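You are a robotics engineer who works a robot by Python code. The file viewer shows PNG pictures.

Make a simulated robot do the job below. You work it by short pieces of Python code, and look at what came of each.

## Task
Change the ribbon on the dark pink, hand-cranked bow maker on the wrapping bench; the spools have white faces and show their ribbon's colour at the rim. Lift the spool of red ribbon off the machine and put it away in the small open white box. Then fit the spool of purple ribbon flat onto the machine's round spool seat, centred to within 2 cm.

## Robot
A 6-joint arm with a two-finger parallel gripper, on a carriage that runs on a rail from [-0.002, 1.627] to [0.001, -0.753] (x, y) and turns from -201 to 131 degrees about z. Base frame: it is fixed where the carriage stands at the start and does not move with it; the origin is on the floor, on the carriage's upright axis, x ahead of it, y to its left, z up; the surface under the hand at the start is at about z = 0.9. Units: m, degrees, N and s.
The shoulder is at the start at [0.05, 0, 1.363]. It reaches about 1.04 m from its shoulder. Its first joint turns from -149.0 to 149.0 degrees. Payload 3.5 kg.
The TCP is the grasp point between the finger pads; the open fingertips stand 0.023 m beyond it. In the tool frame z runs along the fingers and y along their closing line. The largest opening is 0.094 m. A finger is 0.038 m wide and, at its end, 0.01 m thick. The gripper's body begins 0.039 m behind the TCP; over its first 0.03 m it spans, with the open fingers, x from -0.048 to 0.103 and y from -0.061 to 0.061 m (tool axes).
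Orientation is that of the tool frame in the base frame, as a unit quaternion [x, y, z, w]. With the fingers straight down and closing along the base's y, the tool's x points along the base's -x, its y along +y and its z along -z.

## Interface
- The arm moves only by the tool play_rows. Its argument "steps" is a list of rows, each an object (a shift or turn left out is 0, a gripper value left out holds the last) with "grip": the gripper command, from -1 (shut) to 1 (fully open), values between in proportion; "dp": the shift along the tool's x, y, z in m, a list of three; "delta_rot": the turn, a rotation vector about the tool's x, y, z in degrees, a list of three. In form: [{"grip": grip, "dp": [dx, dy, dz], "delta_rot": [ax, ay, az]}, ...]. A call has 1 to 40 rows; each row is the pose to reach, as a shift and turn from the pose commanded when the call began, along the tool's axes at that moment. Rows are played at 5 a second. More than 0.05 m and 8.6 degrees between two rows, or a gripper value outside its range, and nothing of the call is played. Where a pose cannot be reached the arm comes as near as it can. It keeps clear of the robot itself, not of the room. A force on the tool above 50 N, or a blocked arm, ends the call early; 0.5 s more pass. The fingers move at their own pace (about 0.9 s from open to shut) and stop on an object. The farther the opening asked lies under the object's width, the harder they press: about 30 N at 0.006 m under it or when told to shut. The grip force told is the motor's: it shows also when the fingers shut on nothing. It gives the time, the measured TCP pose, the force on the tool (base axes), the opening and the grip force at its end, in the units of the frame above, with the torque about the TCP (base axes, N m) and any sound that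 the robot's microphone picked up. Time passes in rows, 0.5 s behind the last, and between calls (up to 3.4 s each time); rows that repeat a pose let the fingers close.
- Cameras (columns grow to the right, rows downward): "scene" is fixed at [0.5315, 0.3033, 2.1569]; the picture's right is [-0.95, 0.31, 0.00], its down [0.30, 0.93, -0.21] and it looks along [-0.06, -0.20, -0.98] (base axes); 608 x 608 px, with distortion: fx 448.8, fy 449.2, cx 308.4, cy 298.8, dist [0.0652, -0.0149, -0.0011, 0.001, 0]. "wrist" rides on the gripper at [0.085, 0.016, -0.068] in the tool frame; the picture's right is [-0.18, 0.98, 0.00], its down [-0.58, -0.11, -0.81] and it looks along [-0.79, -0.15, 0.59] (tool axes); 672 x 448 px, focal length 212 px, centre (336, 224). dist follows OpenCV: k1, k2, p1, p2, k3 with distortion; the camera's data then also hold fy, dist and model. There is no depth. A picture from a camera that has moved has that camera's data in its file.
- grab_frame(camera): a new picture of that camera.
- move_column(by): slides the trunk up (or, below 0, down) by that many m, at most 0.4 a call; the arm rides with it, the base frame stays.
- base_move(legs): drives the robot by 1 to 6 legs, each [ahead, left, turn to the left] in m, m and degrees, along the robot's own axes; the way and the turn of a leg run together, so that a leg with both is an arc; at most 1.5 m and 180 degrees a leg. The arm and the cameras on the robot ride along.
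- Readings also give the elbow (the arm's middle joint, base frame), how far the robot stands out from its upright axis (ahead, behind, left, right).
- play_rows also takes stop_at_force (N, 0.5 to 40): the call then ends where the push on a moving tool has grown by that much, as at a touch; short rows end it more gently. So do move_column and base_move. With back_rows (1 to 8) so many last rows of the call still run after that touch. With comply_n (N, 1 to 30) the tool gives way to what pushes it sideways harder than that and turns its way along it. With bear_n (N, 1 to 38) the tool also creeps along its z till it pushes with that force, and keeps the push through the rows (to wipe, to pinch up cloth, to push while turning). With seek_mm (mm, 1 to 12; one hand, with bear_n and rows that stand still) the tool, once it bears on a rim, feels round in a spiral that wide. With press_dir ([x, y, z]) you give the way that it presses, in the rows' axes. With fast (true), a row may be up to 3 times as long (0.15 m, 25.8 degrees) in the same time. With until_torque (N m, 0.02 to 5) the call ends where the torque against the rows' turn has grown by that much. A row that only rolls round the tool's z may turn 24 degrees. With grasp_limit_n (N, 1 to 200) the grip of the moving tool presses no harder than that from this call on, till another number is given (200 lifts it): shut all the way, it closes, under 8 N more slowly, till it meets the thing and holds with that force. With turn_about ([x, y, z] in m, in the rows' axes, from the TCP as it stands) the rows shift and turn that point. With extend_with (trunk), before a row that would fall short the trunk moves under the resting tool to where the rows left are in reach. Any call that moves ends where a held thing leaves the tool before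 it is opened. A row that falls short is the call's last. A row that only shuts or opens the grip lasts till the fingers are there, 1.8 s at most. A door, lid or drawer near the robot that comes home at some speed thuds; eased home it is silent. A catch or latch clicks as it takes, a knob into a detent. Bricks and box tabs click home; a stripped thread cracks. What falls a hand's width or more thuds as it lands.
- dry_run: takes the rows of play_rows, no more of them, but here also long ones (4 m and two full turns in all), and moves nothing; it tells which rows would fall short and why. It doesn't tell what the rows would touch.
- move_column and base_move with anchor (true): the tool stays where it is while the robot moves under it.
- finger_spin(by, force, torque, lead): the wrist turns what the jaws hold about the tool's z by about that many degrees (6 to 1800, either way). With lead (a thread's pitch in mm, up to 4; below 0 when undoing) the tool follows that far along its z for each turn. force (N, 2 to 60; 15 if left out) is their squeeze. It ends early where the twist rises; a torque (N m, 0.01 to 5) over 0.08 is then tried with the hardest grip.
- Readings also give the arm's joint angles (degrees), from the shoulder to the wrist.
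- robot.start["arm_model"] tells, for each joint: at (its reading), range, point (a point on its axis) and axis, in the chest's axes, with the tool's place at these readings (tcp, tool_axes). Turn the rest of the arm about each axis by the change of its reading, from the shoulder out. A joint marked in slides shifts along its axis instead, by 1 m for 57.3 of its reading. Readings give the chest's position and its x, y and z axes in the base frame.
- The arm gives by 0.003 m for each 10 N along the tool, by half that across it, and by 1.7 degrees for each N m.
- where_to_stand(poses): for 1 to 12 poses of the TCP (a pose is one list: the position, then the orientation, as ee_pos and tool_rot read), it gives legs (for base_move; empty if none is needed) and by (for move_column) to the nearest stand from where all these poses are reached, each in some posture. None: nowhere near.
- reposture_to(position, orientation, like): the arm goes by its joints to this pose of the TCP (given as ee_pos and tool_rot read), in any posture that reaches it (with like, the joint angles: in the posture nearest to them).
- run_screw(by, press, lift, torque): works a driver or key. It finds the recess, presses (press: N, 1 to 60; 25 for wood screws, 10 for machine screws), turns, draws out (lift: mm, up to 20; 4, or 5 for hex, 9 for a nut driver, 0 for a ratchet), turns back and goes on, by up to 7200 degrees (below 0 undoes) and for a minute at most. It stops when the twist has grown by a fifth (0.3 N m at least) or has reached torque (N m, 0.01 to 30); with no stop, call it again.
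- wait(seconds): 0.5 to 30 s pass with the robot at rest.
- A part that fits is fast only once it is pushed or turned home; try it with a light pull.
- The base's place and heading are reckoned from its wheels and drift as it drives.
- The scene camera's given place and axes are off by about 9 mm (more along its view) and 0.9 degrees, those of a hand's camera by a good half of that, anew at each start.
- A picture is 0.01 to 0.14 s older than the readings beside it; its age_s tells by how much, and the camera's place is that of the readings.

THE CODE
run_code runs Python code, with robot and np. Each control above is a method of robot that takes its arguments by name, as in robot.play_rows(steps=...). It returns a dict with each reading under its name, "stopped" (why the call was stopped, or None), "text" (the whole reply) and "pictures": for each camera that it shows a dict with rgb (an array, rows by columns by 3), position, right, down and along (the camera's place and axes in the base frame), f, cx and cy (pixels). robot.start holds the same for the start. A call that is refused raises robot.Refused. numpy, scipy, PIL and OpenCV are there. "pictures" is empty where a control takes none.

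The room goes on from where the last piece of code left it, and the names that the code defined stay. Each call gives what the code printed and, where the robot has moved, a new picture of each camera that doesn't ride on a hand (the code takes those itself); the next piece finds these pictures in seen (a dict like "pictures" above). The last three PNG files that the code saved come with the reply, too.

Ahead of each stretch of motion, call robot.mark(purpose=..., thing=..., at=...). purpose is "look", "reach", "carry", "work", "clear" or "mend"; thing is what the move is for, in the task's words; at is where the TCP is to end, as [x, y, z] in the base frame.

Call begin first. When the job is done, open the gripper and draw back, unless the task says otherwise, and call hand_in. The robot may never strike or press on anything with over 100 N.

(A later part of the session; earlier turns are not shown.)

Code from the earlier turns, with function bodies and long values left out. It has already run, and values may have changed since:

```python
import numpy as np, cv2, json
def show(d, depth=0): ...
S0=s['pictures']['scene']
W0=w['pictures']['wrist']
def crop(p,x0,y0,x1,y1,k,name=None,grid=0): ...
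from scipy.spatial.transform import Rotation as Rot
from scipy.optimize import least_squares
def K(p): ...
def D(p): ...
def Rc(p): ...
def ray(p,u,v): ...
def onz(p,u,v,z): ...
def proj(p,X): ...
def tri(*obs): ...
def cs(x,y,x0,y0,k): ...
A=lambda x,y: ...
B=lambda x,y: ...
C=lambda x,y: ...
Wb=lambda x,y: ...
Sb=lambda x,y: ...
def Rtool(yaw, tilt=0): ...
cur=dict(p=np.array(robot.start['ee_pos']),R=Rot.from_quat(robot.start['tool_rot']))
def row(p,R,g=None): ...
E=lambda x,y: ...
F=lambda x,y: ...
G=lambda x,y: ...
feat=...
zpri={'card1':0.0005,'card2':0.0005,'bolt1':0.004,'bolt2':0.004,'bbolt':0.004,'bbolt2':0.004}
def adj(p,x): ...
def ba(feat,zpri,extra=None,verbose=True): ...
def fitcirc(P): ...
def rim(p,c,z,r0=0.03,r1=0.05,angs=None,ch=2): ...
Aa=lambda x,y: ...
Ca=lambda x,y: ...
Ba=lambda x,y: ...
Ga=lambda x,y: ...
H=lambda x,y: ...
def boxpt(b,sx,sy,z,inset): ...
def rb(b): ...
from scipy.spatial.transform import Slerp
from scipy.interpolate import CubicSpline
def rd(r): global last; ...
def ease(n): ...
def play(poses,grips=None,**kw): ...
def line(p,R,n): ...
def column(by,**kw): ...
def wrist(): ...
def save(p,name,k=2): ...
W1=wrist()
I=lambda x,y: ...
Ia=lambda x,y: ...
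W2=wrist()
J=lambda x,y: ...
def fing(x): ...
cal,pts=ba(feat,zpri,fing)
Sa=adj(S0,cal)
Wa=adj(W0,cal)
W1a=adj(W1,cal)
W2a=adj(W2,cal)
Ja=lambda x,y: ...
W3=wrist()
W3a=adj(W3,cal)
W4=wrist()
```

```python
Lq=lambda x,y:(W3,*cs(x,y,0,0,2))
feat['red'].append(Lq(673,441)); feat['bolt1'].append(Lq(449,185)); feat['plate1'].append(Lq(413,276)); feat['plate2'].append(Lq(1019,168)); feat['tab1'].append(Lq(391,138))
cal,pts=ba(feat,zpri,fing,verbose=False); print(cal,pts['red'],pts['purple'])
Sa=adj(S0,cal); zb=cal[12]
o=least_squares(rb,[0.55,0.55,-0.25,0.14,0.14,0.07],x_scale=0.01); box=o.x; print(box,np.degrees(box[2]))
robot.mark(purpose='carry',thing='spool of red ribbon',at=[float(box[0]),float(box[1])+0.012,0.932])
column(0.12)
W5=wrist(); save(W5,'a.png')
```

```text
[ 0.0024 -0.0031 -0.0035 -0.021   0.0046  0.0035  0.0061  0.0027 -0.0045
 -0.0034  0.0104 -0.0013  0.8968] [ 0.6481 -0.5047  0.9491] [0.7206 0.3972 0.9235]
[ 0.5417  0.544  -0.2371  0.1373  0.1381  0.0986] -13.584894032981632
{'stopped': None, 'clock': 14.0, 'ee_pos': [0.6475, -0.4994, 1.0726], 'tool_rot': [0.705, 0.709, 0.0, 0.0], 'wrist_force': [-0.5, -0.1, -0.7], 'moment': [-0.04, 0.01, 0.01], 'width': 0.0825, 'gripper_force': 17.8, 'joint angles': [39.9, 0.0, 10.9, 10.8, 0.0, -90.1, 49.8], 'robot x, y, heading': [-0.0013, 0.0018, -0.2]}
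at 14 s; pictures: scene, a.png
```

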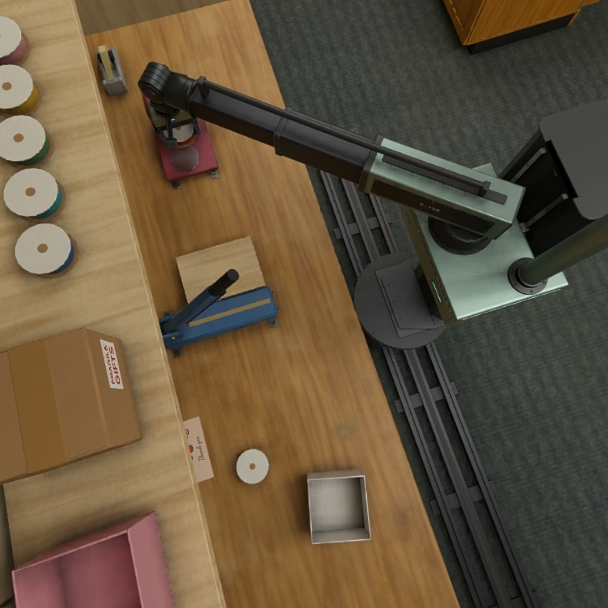

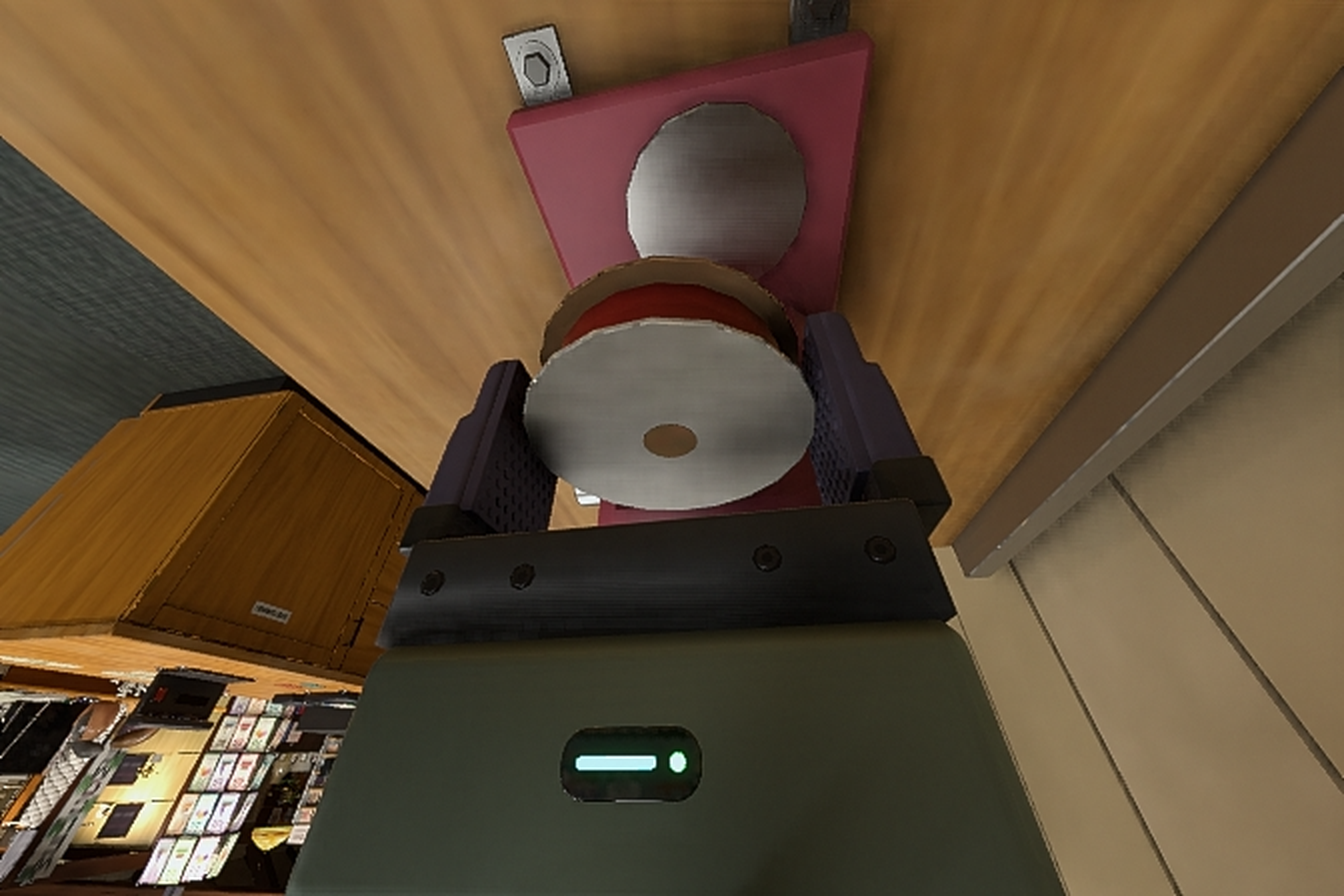

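```python
def prof(n,a=5):
    t=(np.arange(n)+0.5); v=np.minimum(1,np.minimum(t,n-t)/a); v=np.sin(v*np.pi/2)**1.5; return np.cumsum(v)/v.sum()
def path(via,R,n,a=5):
    P=np.array([cur['p'][:2]]+[list(v) for v in via]); d=np.r_[0,np.cumsum(np.linalg.norm(np.diff(P,axis=0),axis=1))]
    sp=CubicSpline(d,P,bc_type='natural'); tt=np.linspace(0,d[-1],2000); Q=sp(tt); L=np.r_[0,np.cumsum(np.linalg.norm(np.diff(Q,axis=0),axis=1))]
    sl=Slerp([0,1],Rot.concatenate([cur['R'],R])); out=[]
    for e in prof(n,a):
        out.append((np.r_[sp(np.interp(e*L[-1],L,tt)),cur['p'][2]],sl(min(1,e))))
    X=np.array([cur['p']]+[p for p,_ in out])
    print('len',L[-1],'max step',np.linalg.norm(np.diff(X,axis=0),axis=1).max(),'handle dist',np.linalg.norm(Q-pts['handle'][:2],axis=1).min(),'min r',np.linalg.norm(Q-[0.05,0],axis=1).min())
    return out
cur['p']=np.array(last['ee_pos'])
yb=90+np.degrees(box[2]); ub=np.array([np.cos(np.radians(yb)),np.sin(np.radians(yb))]); tb=box[:2]+0.013*ub
ps=path([(0.535,-0.26),(0.478,0.0),(0.492,0.28),tb],Rtool(yb),30)
dr=robot.dry_run(steps=[row(p,R) for p,R in ps])['text']; print(dr)
if 'every row' in dr:
    play(ps)
    W6=wrist(); save(W6,'a.png')
    S6=robot.grab_frame(camera='scene')['pictures']['scene']; crop(S6,270,450,420,608,6,'b.png')
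```

```text
len 1.0943171461781673 max step 0.04279671060953125 handle dist 0.12705132461535962 min r 0.4271786276104304
every row is in reach
{'stopped': None, 'clock': 19.6, 'ee_pos': [0.5143, 0.4193, 1.073], 'tool_rot': [0.776, 0.631, -0.001, -0.002], 'wrist_force': [0.3, 0.2, -0.2], 'moment': [-0.01, 0.0, 0.0], 'width': 0.0824, 'gripper_force': 18.0, 'joint angles': [-42.0, 0.0, 6.5, 6.4, 0.1, -90.1, 143.7], 'robot x, y, heading': [-0.0013, 0.0018, -0.2]}
at 20 s; pictures: scene, a.png, b.png
```

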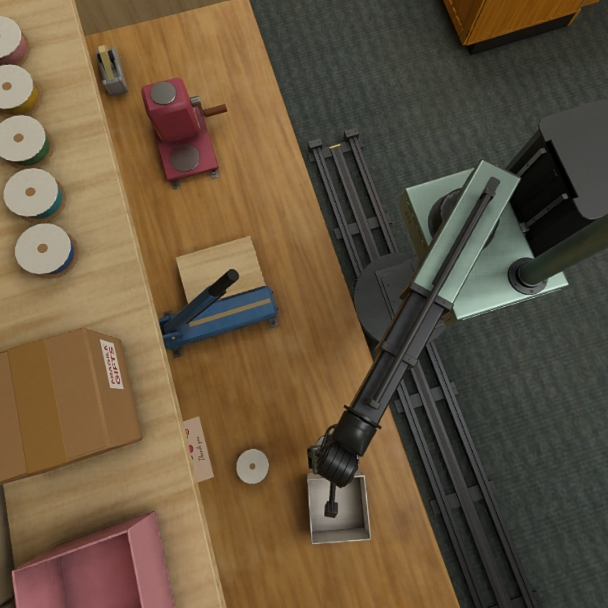

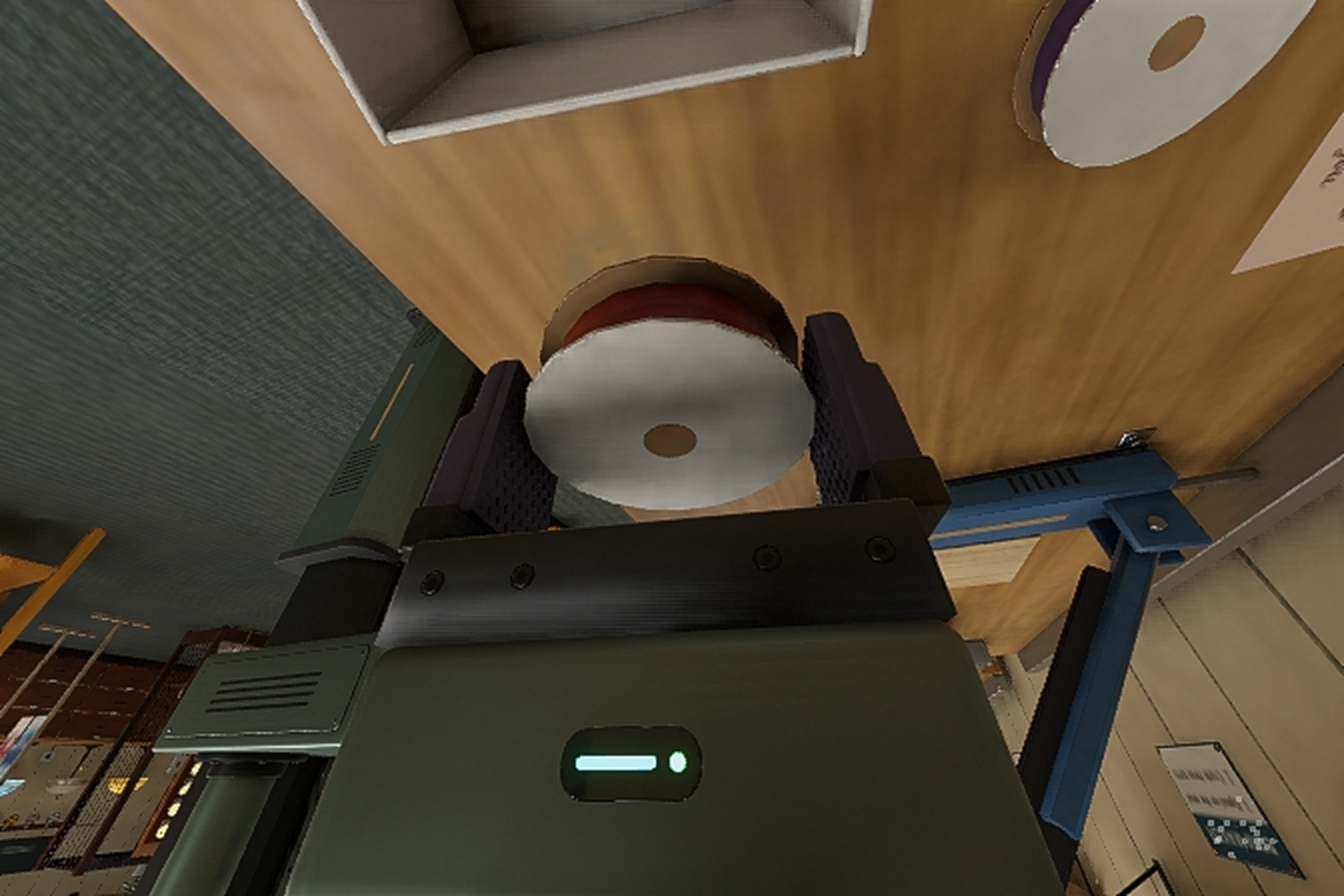

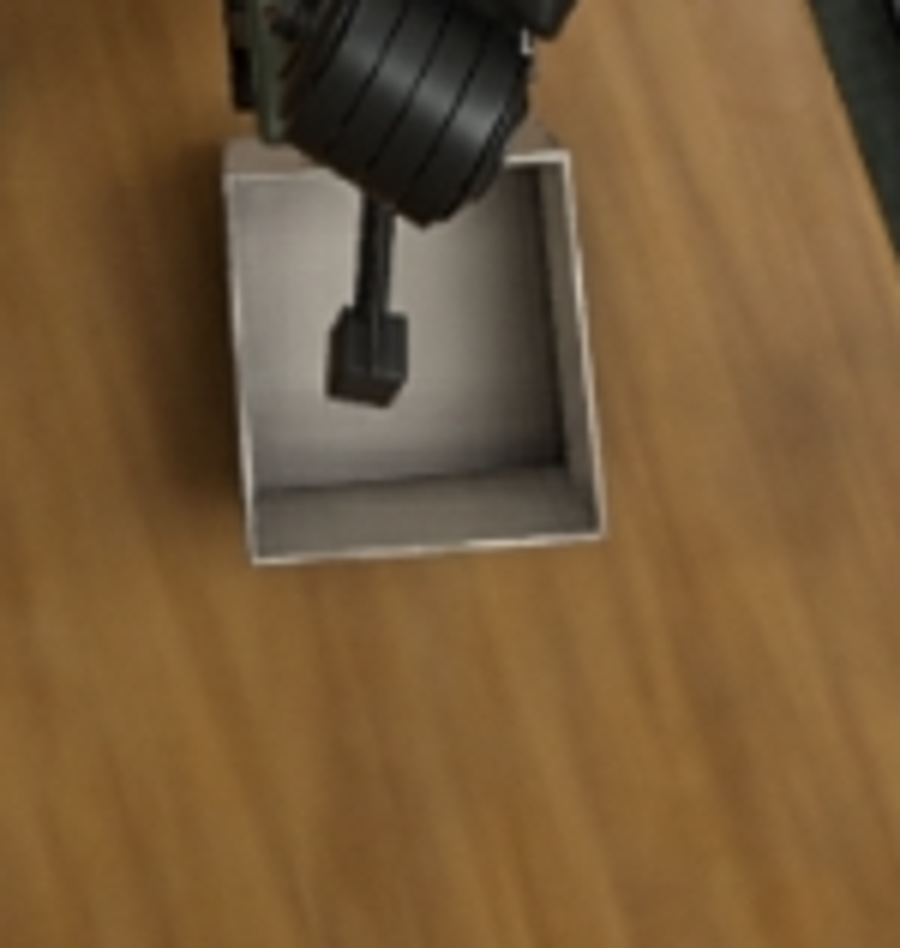

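```python
print(last['text']); print([ (i,np.round(p[:2],4).tolist()) for i,(p,R) in enumerate(ps) if i>21])
cur['p']=np.array(last['ee_pos']); cur['R']=Rot.from_quat(last['tool_rot'])
print(robot.dry_run(steps=[row(p,R) for p,R in line([*tb,cur['p'][2]],Rtool(yb),6)])['text'])
crop(W6,130,0,450,90,4,'a.png'); crop(W6,490,0,672,150,6,'b.png')
```

```text
clock: 19.6
ee_pos: [0.5143, 0.4193, 1.073]
tool_rot: [0.776, 0.631, -0.001, -0.002]
wrist_force: [0.3, 0.2, -0.2]
moment: [-0.01, 0.0, 0.0]
width: 0.0824
gripper_force: 18.0
joint angles: [-42.0, 0.0, 6.5, 6.4, 0.1, -90.1, 143.7]
elbow: [0.4396, 0.3529, 1.2479]
out of reach, approached as far as the arm can: row 25 (row 25: the arm can't take that pose from this posture; short by 0.021 m and 0.0 degrees)
joints allow a turn about the tool's z of: [20.0, -310.0]
trunk travel left (down, up): [-0.77, 0.2]
robot x, y, heading: [-0.0013, 0.0018, -0.2]
stands out: [0.573, 0.287, 1.837, 0.963]
chest position: [0.0008, 0.0002, 1.2448]
chest axes: [[1.0, 0.0, -0.0001], [0.0, 1.0, -0.0001], [0.0001, 0.0001, 1.0]]
[(22, [0.5043, 0.3559]), (23, [0.5121, 0.398]), (24, [0.5203, 0.44]), (25, [0.5287, 0.4811]), (26, [0.5362, 0.5163]), (27, [0.5414, 0.5412]), (28, [0.5442, 0.554]), (29, [0.5447, 0.5566])]
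every row is in reach
at 20 s; pictures: scene, a.png, b.png
```

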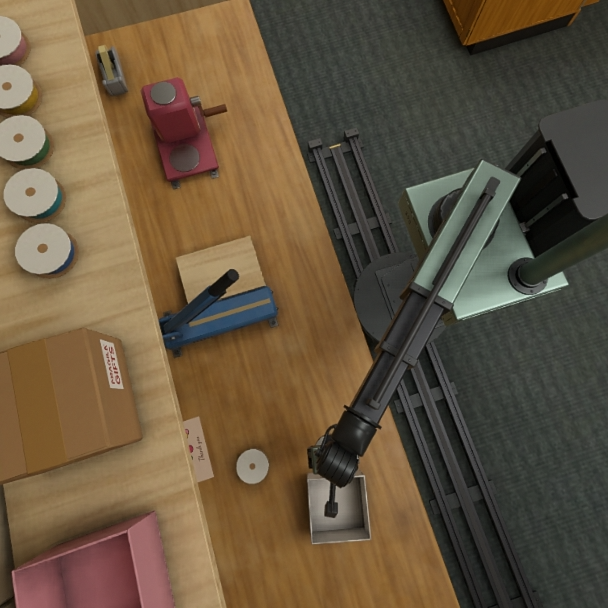

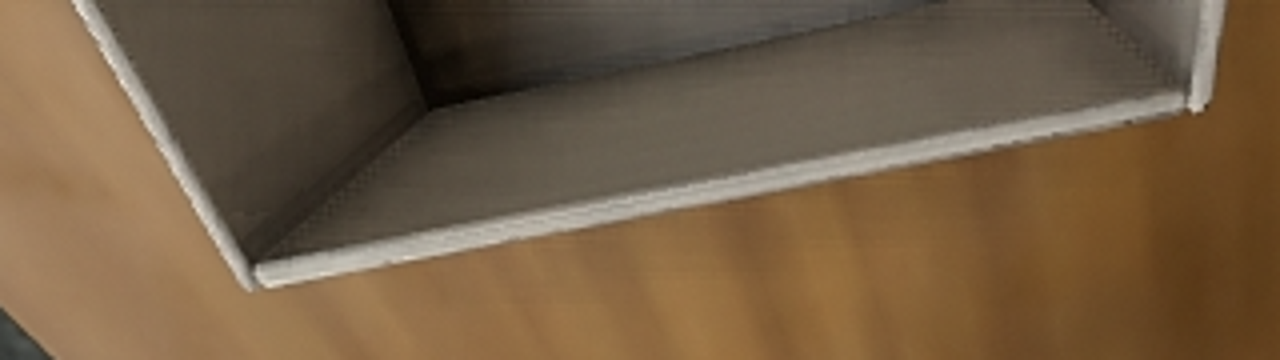

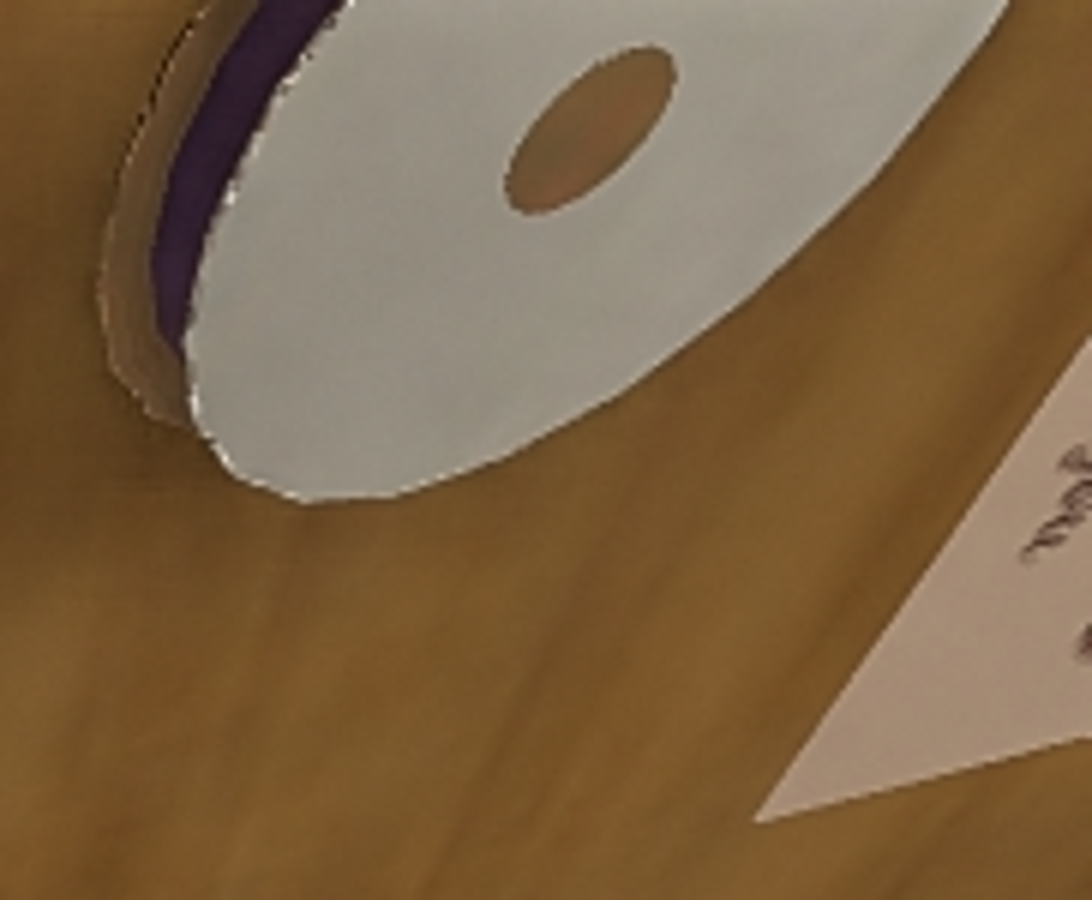

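```python
M=lambda x,y:(W6,*cs(x,y,130,0,4)); N=lambda x,y:(W6,*cs(x,y,490,0,6))
feat['purple'].append(N(589,132)); feat['card1'].append(N(755,823))
feat['boxA']=[(S0,*H(140,248)),M(1194,99)]
feat['boxB']=[(S0,*H(928,195)),M(255,276)]
cal,pts=ba(feat,zpri,fing)
Sa=adj(S0,cal); zb=cal[12]; W6a=adj(W6,cal)
def rb2(b):
    r=rb(b)
    r+=list(proj(W6a,boxpt(b,1,-1,zb+b[5],0.0012))[0]-M(1194,99)[1:])
    r+=list(proj(W6a,boxpt(b,-1,-1,zb+b[5],0.0012))[0]-M(255,276)[1:])
    r+=list(proj(W6a,boxpt(b,-1,-1,zb+b[6],0.0025))[0]-M(430,108)[1:])
    return r
o=least_squares(rb2,[*box[:6],0.003],x_scale=0.01); box=o.x; print(box,np.degrees(box[2]),np.round(o.fun,1))
print(fitcirc(rim(W6a,pts['purple'],pts['purple'][2])[0]))
```

```text
cost 28.171047685562126 scene [ 0.001  -0.0029 -0.0028] [-1.2074  0.3629  0.4902] wrist [ 0.0074  0.0028 -0.0056] [-0.2016  0.6257 -0.3638] bench 0.8983059253328729 0.001898349839449088
red [ 0.6487 -0.5034  0.9503] [0.0007 0.0009 0.0017] [[-0.1, -0.0], [0.3, -0.0], [0.4, -0.3], [-0.1, 0.9], [-0.2, -0.3]]
purple [0.7167 0.3983 0.9249] [0.0004 0.0008 0.0018] [[-0.1, 0.0], [0.0, 0.0], [-0.0, -0.0]]
bolt1 [ 0.5992 -0.4441  0.9026] [0.0007 0.0006 0.0018] [[0.1, 0.1], [-1.0, 0.2], [-0.3, -0.5], [-0.1, 1.0], [0.4, -0.8]]
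bolt2 [ 0.7198 -0.4415  0.9032] [0.0009 0.0007 0.0023] [[0.3, 0.2], [1.2, 0.6], [-0.2, 0.2]]
hous [ 0.6131 -0.5636  1.0565] [0.0007 0.0014 0.0019] [[-0.5, -0.2], [-0.3, -0.1], [0.1, -0.5]]
board [ 0.7679 -0.2024  0.9421] [0.0023 0.0017 0.0037] [[-0.0, -0.0], [0.0, -0.0]]
card1 [0.8229 0.2358 0.8984] [0.0007 0.001  0.0018] [[0.0, -0.6], [0.2, 0.0], [0.1, -0.1]]
card2 [0.8235 0.3941 0.8979] [0.0014 0.0016 0.0022] [[0.0, -0.1], [0.1, 0.2]]
bbolt [0.5606 0.0533 0.9033] [0.0009 0.001  0.0025] [[-0.3, 0.4], [-0.2, -0.2]]
bbolt2 [ 0.8372 -0.0625  0.9014] [0.0019 0.0013 0.0025] [[0.4, 0.1], [-0.1, 0.5]]
strip1 [ 0.5502 -0.0038  0.944 ] [0.0011 0.001  0.0042] [[-0.1, -0.0], [0.0, -0.0]]
strip2 [ 0.7778 -0.0037  0.9456] [0.002  0.0011 0.0031] [[-0.1, -0.1], [0.1, -0.1]]
handle [0.6039 0.0011 1.2555] [0.0018 0.0012 0.0015] [[0.1, 0.1], [-0.0, 0.0]]
plate1 [ 0.5846 -0.4585  0.9187] [0.0007 0.0006 0.0017] [[-0.1, -0.1], [-0.1, -0.7], [-0.1, 0.7], [0.2, -0.2]]
plate2 [ 0.7355 -0.4583  0.9192] [0.0009 0.0007 0.0019] [[0.1, -0.4], [-0.3, 2.2], [0.2, -0.7]]
tab1 [ 0.5887 -0.4328  0.8988] [0.0013 0.0006 0.0027] [[0.3, 0.0], [0.3, 1.1], [-0.4, -0.7]]
boxA [0.5864 0.4621 0.9944] [0.0009 0.0011 0.004 ] [[0.1, -0.1], [0.0, -0.0]]
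boxB [0.4548 0.4947 0.9975] [0.0019 0.0006 0.0033] [[0.2, 0.2], [0.0, 0.0]]
[ 0.5363  0.5444 -0.2389  0.1372  0.1374  0.099   0.0063] -13.688515458289253 [ 0.4  0.4  0.2  0.2  0.1  0.2 -0.1 -0.1  0.7 -0.2  0.5  0.5  0.4  0.3
 -0.5  0.2  0.  -0.  -0.3  0.5  0.5]
(array([0.7162, 0.3985, 0.0419]), np.float64(0.00026580162988337167))
at 20 s; pictures: none, as the robot has not moved
```

```python
def rd(r):
    print({k:r.get(k) for k in('stopped','clock','ee_pos','tool_rot','wrist_force','moment','width','gripper_force','joint angles')})
    known=('clock','ee_pos','tool_rot','wrist_force','moment','width','gripper_force','joint angles','elbow','trunk travel','robot x','stands out','chest ')
    ex=[l for l in r['text'].split('\n') if not l.startswith(known)]
    if ex: print(ex)
    global last; last=r; return r
def sync():
    cur['p']=np.array(last['ee_pos']); x=Rot.from_quat(last['tool_rot']).as_matrix()[:,0]; cur['R']=Rtool(np.degrees(np.arctan2(x[1],x[0])))
sync()
yb=90+np.degrees(box[2]); ub=np.array([np.cos(np.radians(yb)),np.sin(np.radians(yb))]); tb=box[:2]+0.013*ub
robot.mark(purpose='carry',thing='spool of red ribbon',at=[float(tb[0]),float(tb[1]),0.933])
play(line([*tb,cur['p'][2]],Rtool(yb),6)); print(tb,yb)
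W7=wrist(); save(W7,'a.png')
S7=robot.grab_frame(camera='scene')['pictures']['scene']; crop(S7,270,450,420,608,6,'b.png')
```

```text
{'stopped': None, 'clock': 21.3, 'ee_pos': [0.5398, 0.5575, 1.0733], 'tool_rot': [0.785, 0.619, -0.002, 0.001], 'wrist_force': [-0.5, 0.0, -0.2], 'moment': [0.0, -0.02, 0.0], 'width': 0.0824, 'gripper_force': 18.1, 'joint angles': [-48.7, 0.0, 9.8, 9.8, 0.0, -90.2, 152.2]}
["joints allow a turn about the tool's z of: [20.0, -320.0]"]
[0.5394 0.5571] 76.31148454171074
at 21 s; pictures: scene, a.png, b.png
```

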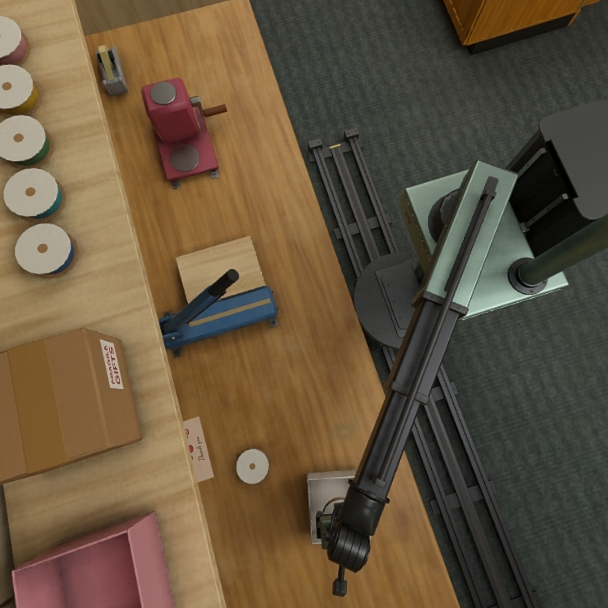

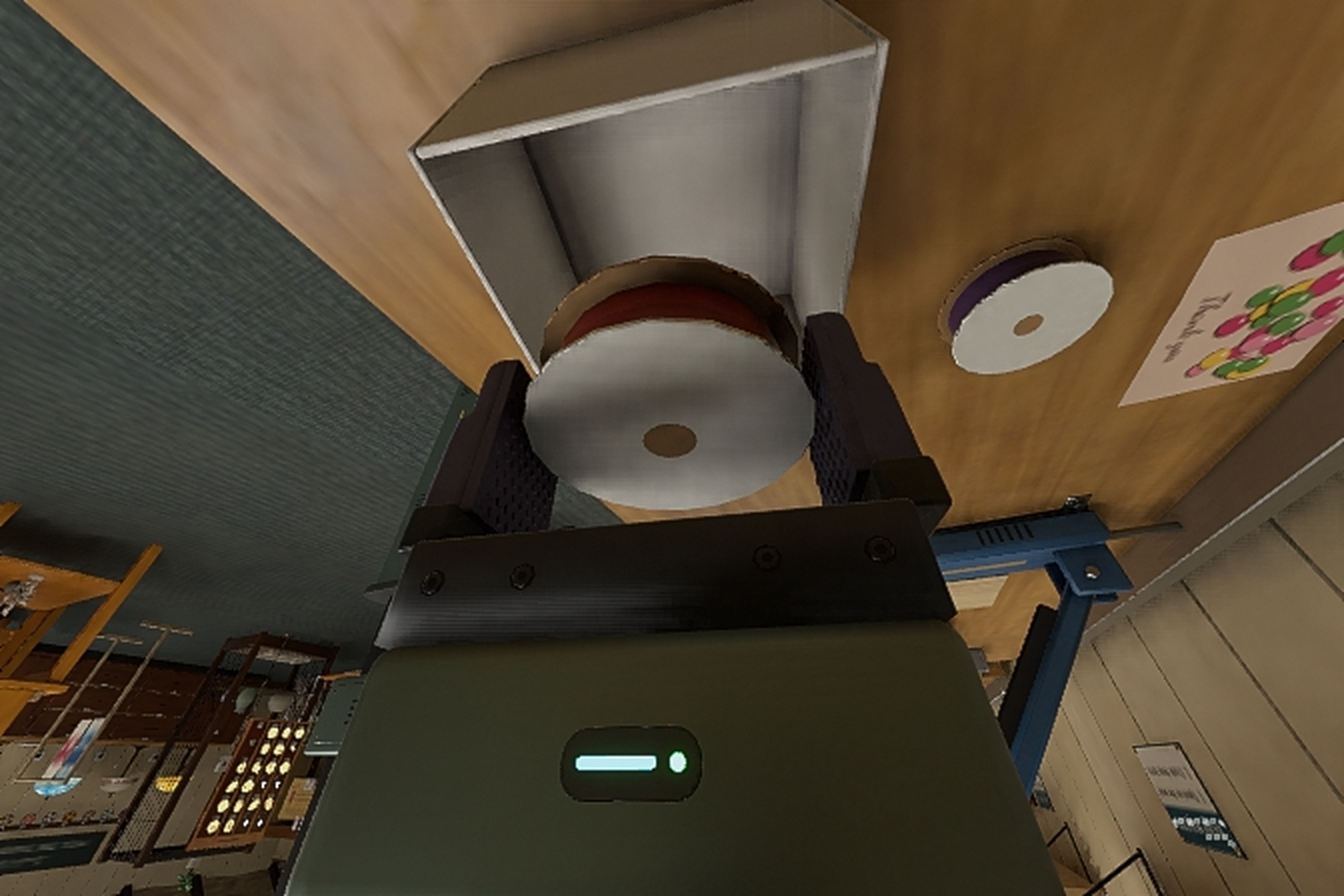

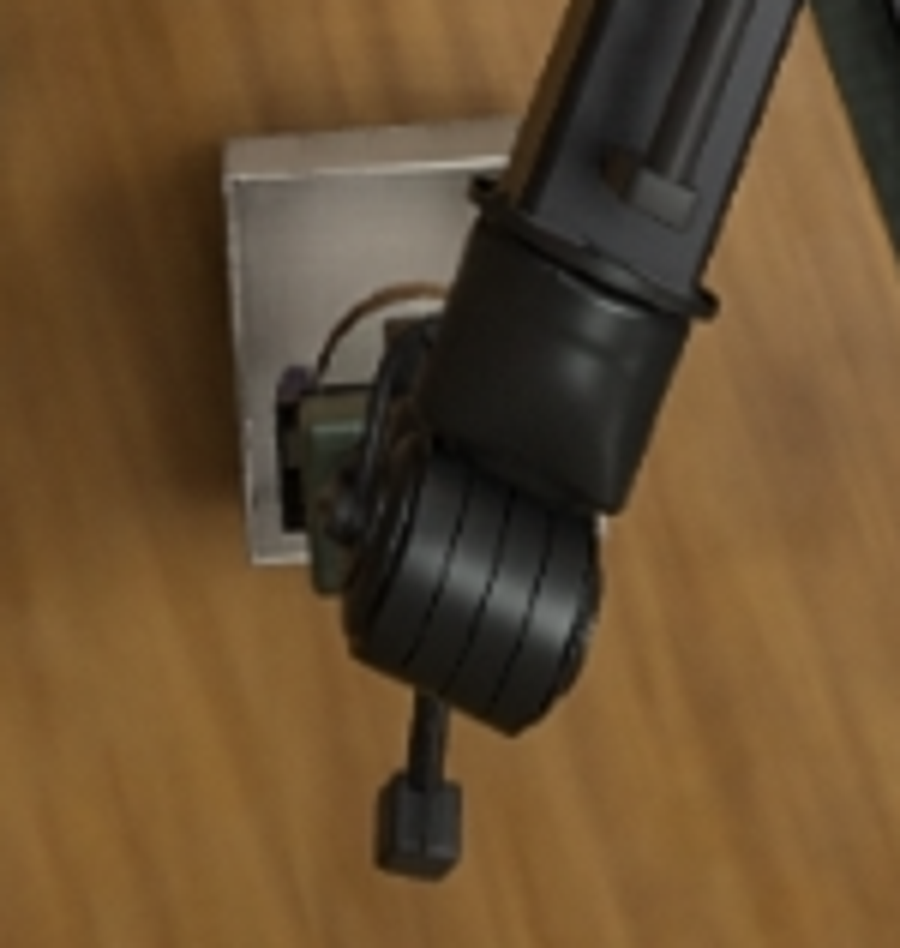

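```python
O=lambda x,y:(W7,*cs(x,y,0,0,2))
feat['purple'].append(O(1028.5,325)); feat['card1'].append(O(1119,406)); feat['card2'].append(O(1215,240))
feat['boxC']=[(S0,*H(1013,1078)),O(414,152)]
feat['boxD']=[(S0,*H(203,1141)),O(883,44)]
cal,pts=ba(feat,zpri,fing,verbose=False); print(cal); 
for n in('purple','boxA','boxB','boxC','boxD','red'): print(n,pts[n])
W7a=adj(W7,cal); Pt,Rt=W7['tool']; Sa=adj(S0,cal); zb=cal[12]; W6a=adj(W6,cal)
for n,q in dict(C=(414,152),D=(883,44),left=(537,370),right=(843,308)).items():
    print(n,Rt.inv().apply(onz(W7a,*cs(*q,0,0,2),0.997)-Pt))
print('floor',[Rt.inv().apply(onz(W7a,*cs(*q,0,0,2),0.902)-Pt) for q in[(524,140),(578,280),(802,75),(790,292)]])
print('held spool',Rt.inv().apply(onz(W7a,*cs(670,441,0,0,2),Pt[2]-0.002)-Pt))
```

```text
[ 0.0021 -0.0034 -0.0005 -0.0198  0.0075  0.0088  0.0077  0.0027 -0.0058
 -0.0039  0.0109 -0.0074  0.898 ]
purple [0.7164 0.3991 0.9255]
boxA [0.5861 0.4631 0.9966]
boxB [0.4548 0.495  0.9976]
boxC [0.4853 0.6286 0.9961]
boxD [0.6188 0.5967 0.9955]
red [ 0.6487 -0.5031  0.9504]
C [ 0.057  -0.0691  0.0761]
D [0.0572 0.0673 0.076 ]
left [-0.0338 -0.0705  0.0765]
right [-0.024   0.0681  0.0763]
floor [array([ 0.0303, -0.0674,  0.1712]), array([-0.0458, -0.0679,  0.1716]), array([0.0312, 0.0652, 0.1711]), array([-0.0782,  0.0643,  0.1716])]
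held spool [-0.0052 -0.0004  0.002 ]
at 21 s; pictures: none, as the robot has not moved
```

```python
r=column(-0.118)
if not r['stopped'] and np.linalg.norm(r['wrist_force'])<3:
    column(-0.029,stop_at_force=3)
W8=wrist(); save(W8,'a.png')
S8=robot.grab_frame(camera='scene')['pictures']['scene']; crop(S8,270,450,420,608,6,'b.png')
```

```text
{'stopped': None, 'clock': 22.9, 'ee_pos': [0.5402, 0.5558, 0.9543], 'tool_rot': [0.785, 0.619, -0.002, 0.001], 'wrist_force': [0.4, 0.7, -0.8], 'moment': [0.01, 0.01, 0.0], 'width': 0.0824, 'gripper_force': 17.0, 'joint angles': [-48.7, 0.0, 9.8, 9.8, 0.0, -90.2, 152.2]}
{'stopped': 'the force on the tool changed by as much as was asked; the commanded pose is now the measured one', 'clock': 25.1, 'ee_pos': [0.5391, 0.5561, 0.9319], 'tool_rot': [0.785, 0.619, -0.002, 0.001], 'wrist_force': [-0.5, 0.4, 2.2], 'moment': [-0.03, -0.08, -0.03], 'width': 0.0824, 'gripper_force': 17.2, 'joint angles': [-48.7, 0.0, 9.8, 9.8, 0.0, -90.2, 152.2]}
['stopped: the force on the tool changed by as much as was asked; the commanded pose is now the measured one']
at 25 s; pictures: scene, a.png, b.png
```

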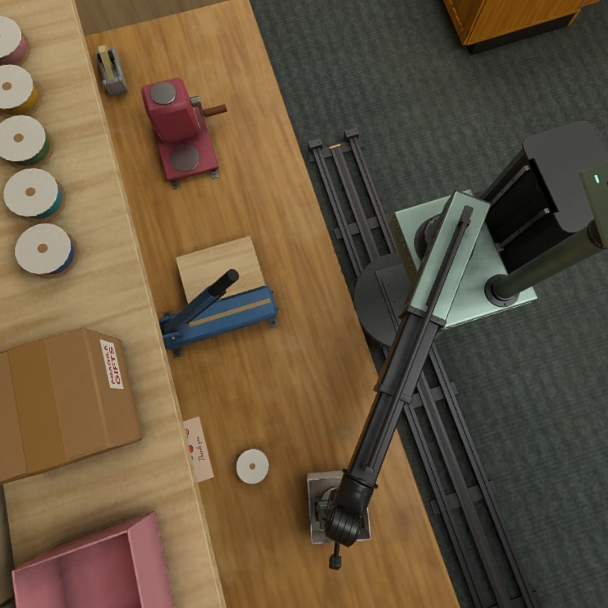

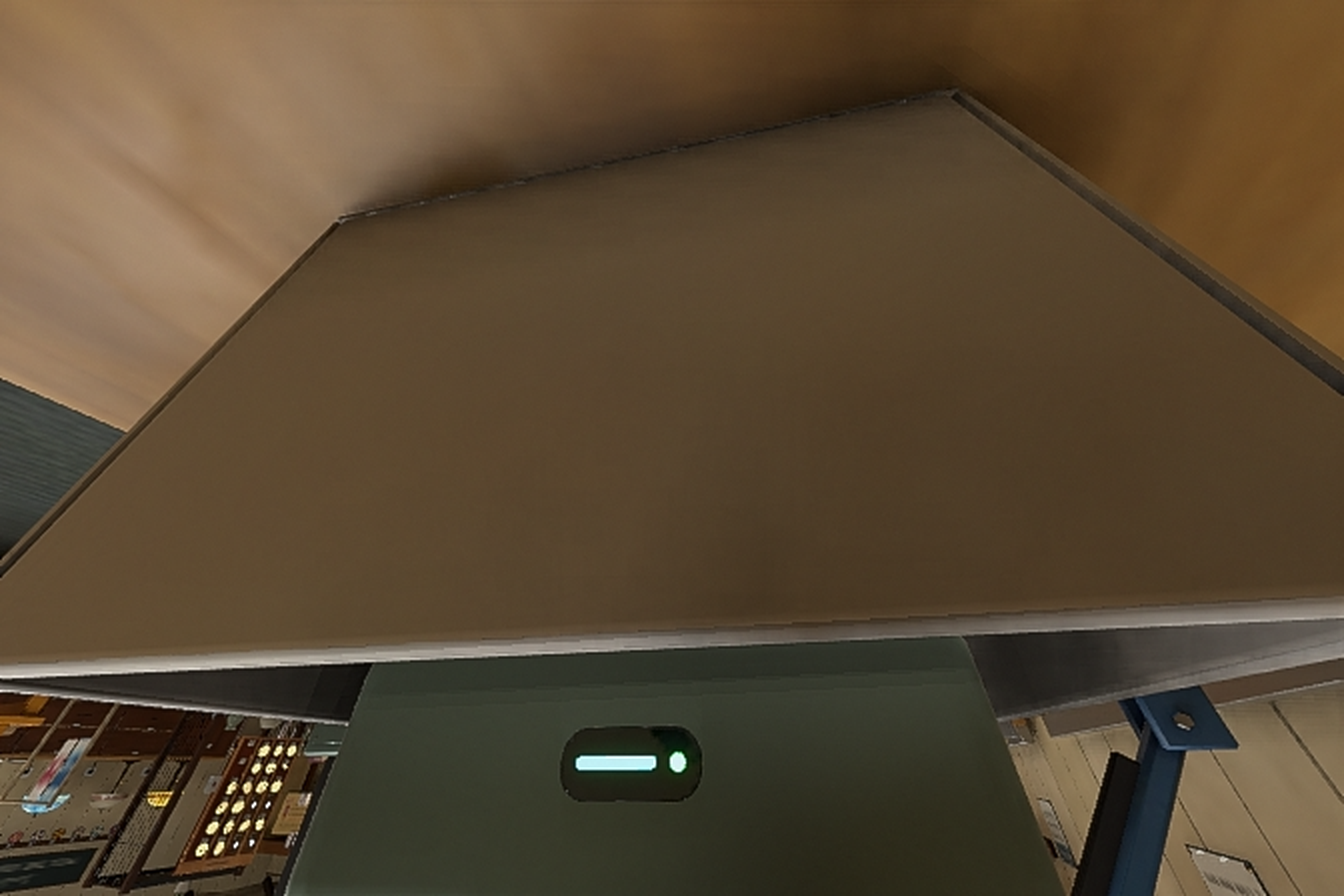

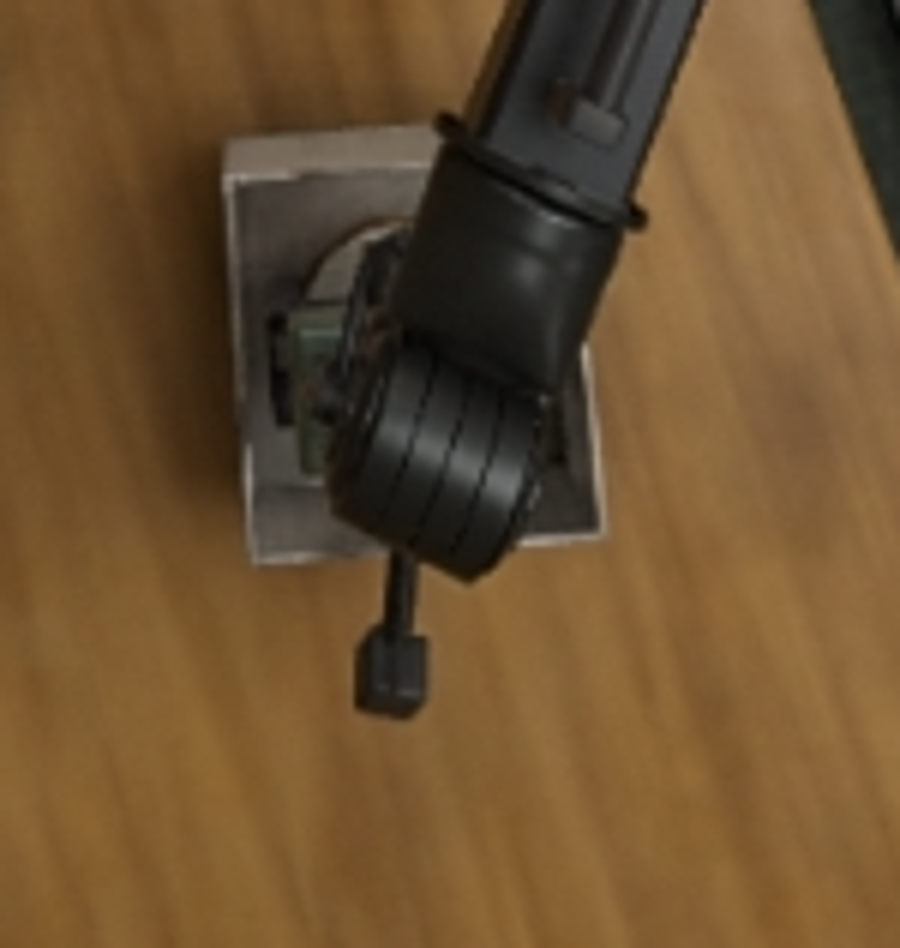

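```python
sync()
robot.mark(purpose='clear',thing='spool of red ribbon',at=[0.539,0.556,1.05])
r=play([(cur['p'],cur['R'])],[0.96])
if r['width']>0.089 and np.linalg.norm(r['wrist_force'])<3:
    column(0.118)
W9=wrist(); save(W9,'a.png')
```

```text
{'stopped': None, 'clock': 25.9, 'ee_pos': [0.5392, 0.5561, 0.9319], 'tool_rot': [0.785, 0.619, -0.001, 0.001], 'wrist_force': [-0.1, 0.1, 0.1], 'moment': [0.0, 0.01, 0.03], 'width': 0.0921, 'gripper_force': 0.1, 'joint angles': [-48.7, 0.0, 9.8, 9.8, -0.1, -90.2, 152.2]}
['mean force: [-0.21, -0.29, 0.3]', "joints allow a turn about the tool's z of: [20.0, -320.0]"]
{'stopped': None, 'clock': 27.8, 'ee_pos': [0.5406, 0.556, 1.05], 'tool_rot': [0.785, 0.619, -0.001, 0.001], 'wrist_force': [0.2, -0.3, -0.4], 'moment': [-0.01, 0.03, -0.01], 'width': 0.0921, 'gripper_force': 0.1, 'joint angles': [-48.7, 0.0, 9.8, 9.8, -0.1, -90.2, 152.2]}
at 28 s; pictures: scene, a.png
```

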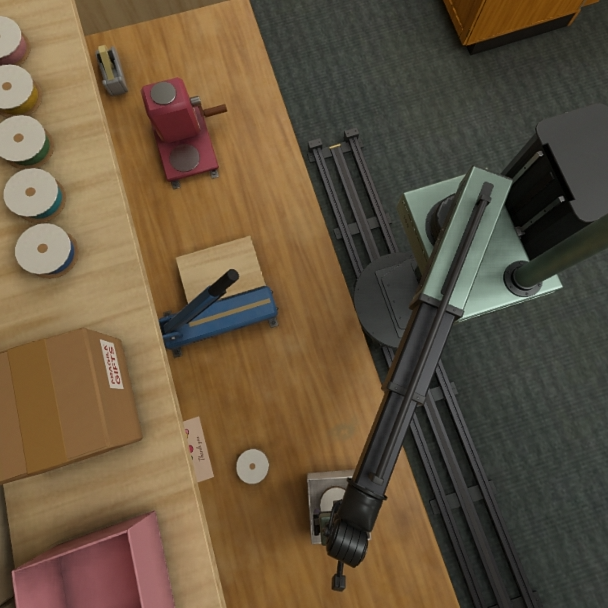

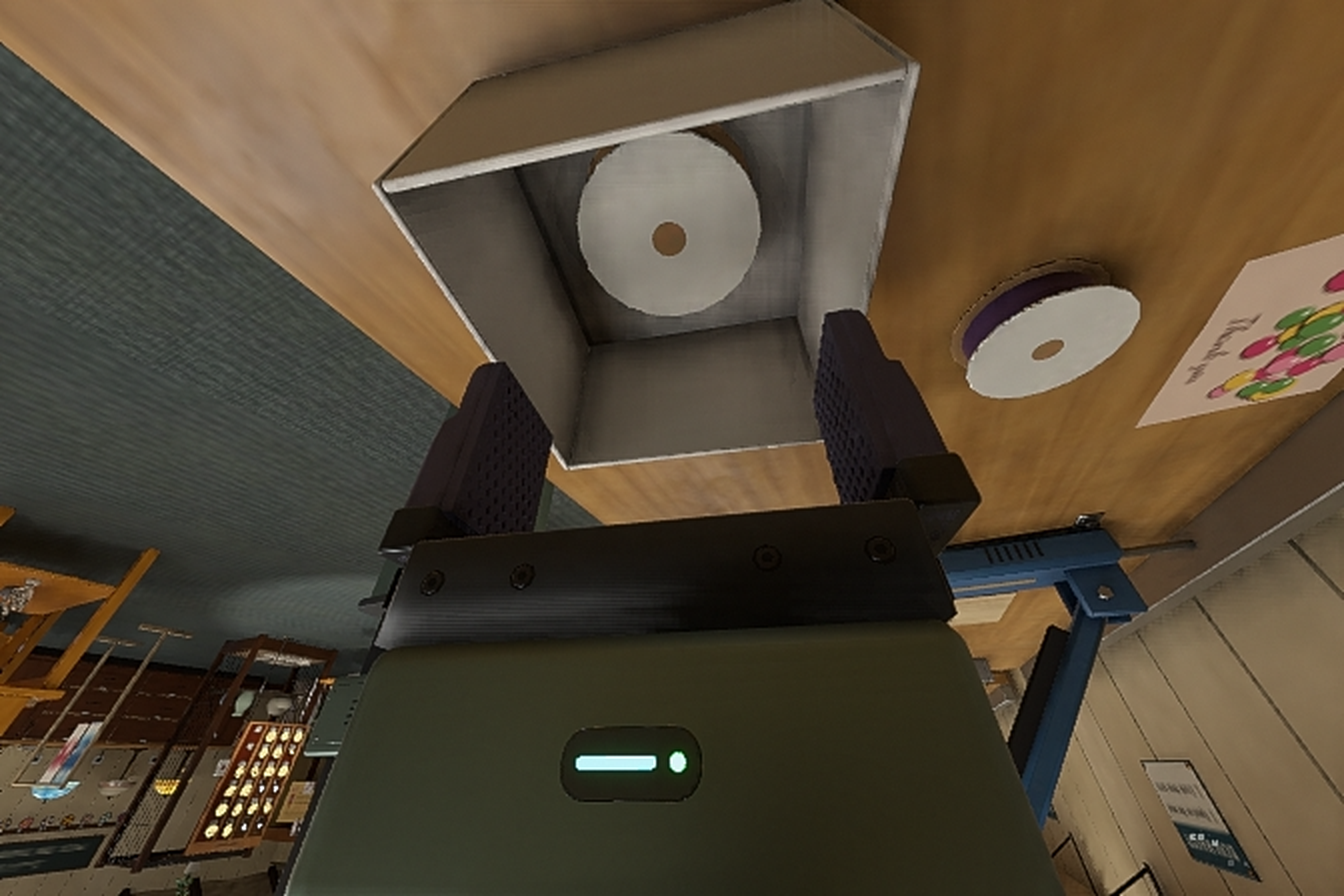

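```python
sync()
tp=pts['purple'][:2]+[0,0.006]
robot.mark(purpose='reach',thing='spool of purple ribbon',at=[float(tp[0]),float(tp[1]),0.928])
ps=line([*tp,cur['p'][2]],Rtool(90),9)
play(ps,[1]*9)
W10=wrist(); save(W10,'a.png')
W10a=adj(W10,cal); print(fitcirc(rim(W10a,pts['purple'],pts['purple'][2])[0]))
```

```text
{'stopped': None, 'clock': 30.0, 'ee_pos': [0.715, 0.4054, 1.049], 'tool_rot': [0.707, 0.707, -0.003, 0.0], 'wrist_force': [0.2, -0.4, -0.8], 'moment': [-0.01, 0.02, -0.01], 'width': 0.0921, 'gripper_force': 0.0, 'joint angles': [-31.4, 0.0, 10.9, 10.9, -0.1, -90.3, 121.5]}
["joints allow a turn about the tool's z of: [50.0, -290.0]"]
(array([0.7162, 0.4001, 0.0414]), np.float64(0.00019353389692371135))
at 30 s; pictures: scene, a.png
```

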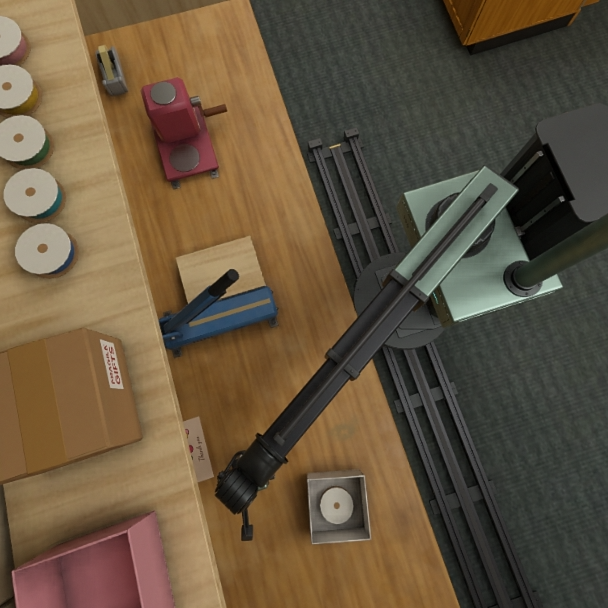

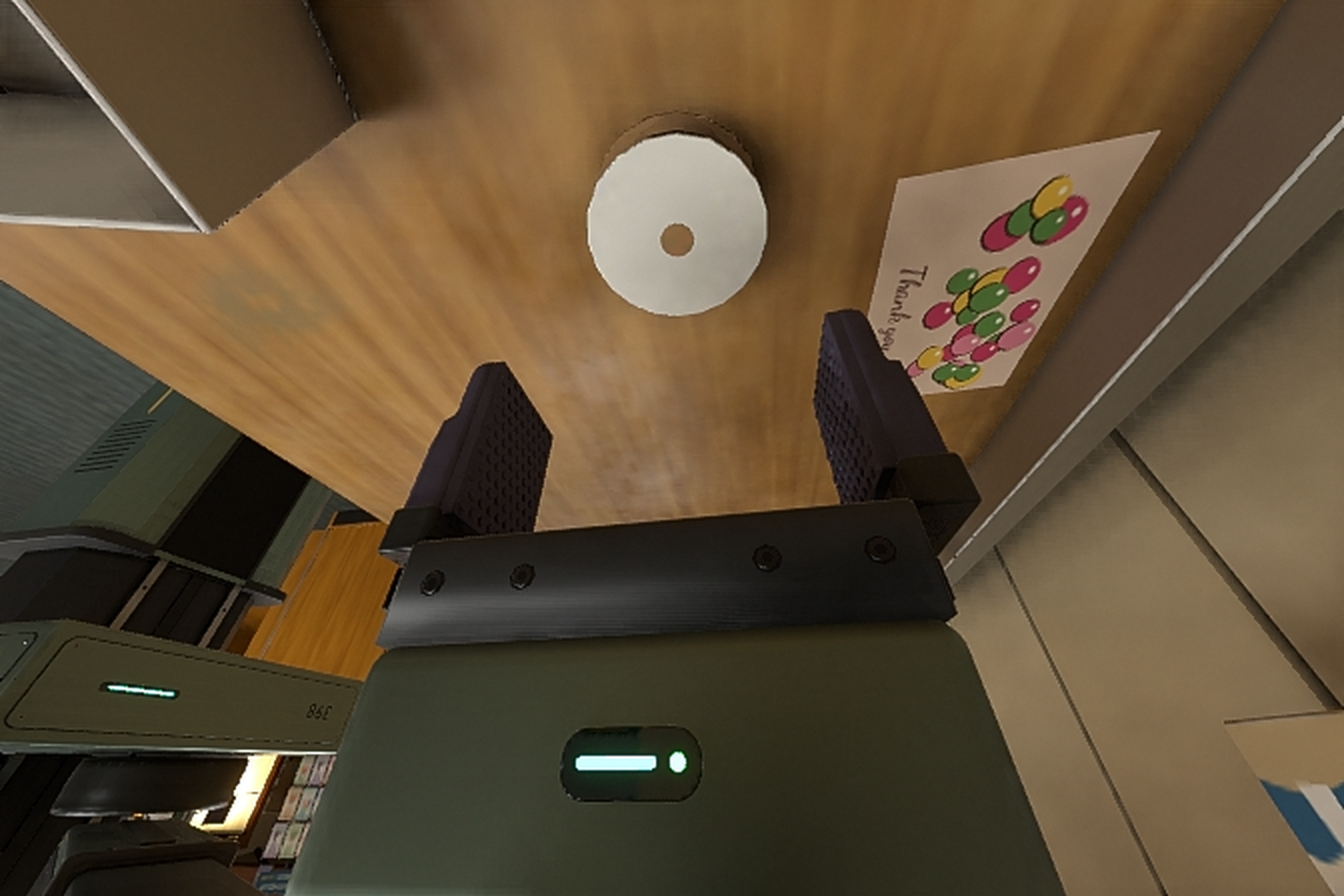

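```python
sync()
column(-0.087)
W11=wrist(); save(W11,'a.png')
W11a=adj(W11,cal); c,_=fitcirc(rim(W11a,pts['purple'],pts['purple'][2],angs=np.arange(-20,200,5))[0]); print(c,_, c[:2]-np.array(last['ee_pos'][:2]))
```

```text
{'stopped': None, 'clock': 31.5, 'ee_pos': [0.7151, 0.4066, 0.9641], 'tool_rot': [0.708, 0.707, -0.003, 0.0], 'wrist_force': [-1.1, 0.7, 0.0], 'moment': [0.0, -0.03, -0.01], 'width': 0.0921, 'gripper_force': 0.0, 'joint angles': [-31.4, 0.0, 10.9, 10.9, 0.0, -90.3, 121.5]}
[0.7157 0.4029 0.041 ] 0.005703002876203028 [ 0.0006 -0.0037]
at 32 s; pictures: scene, a.png
```

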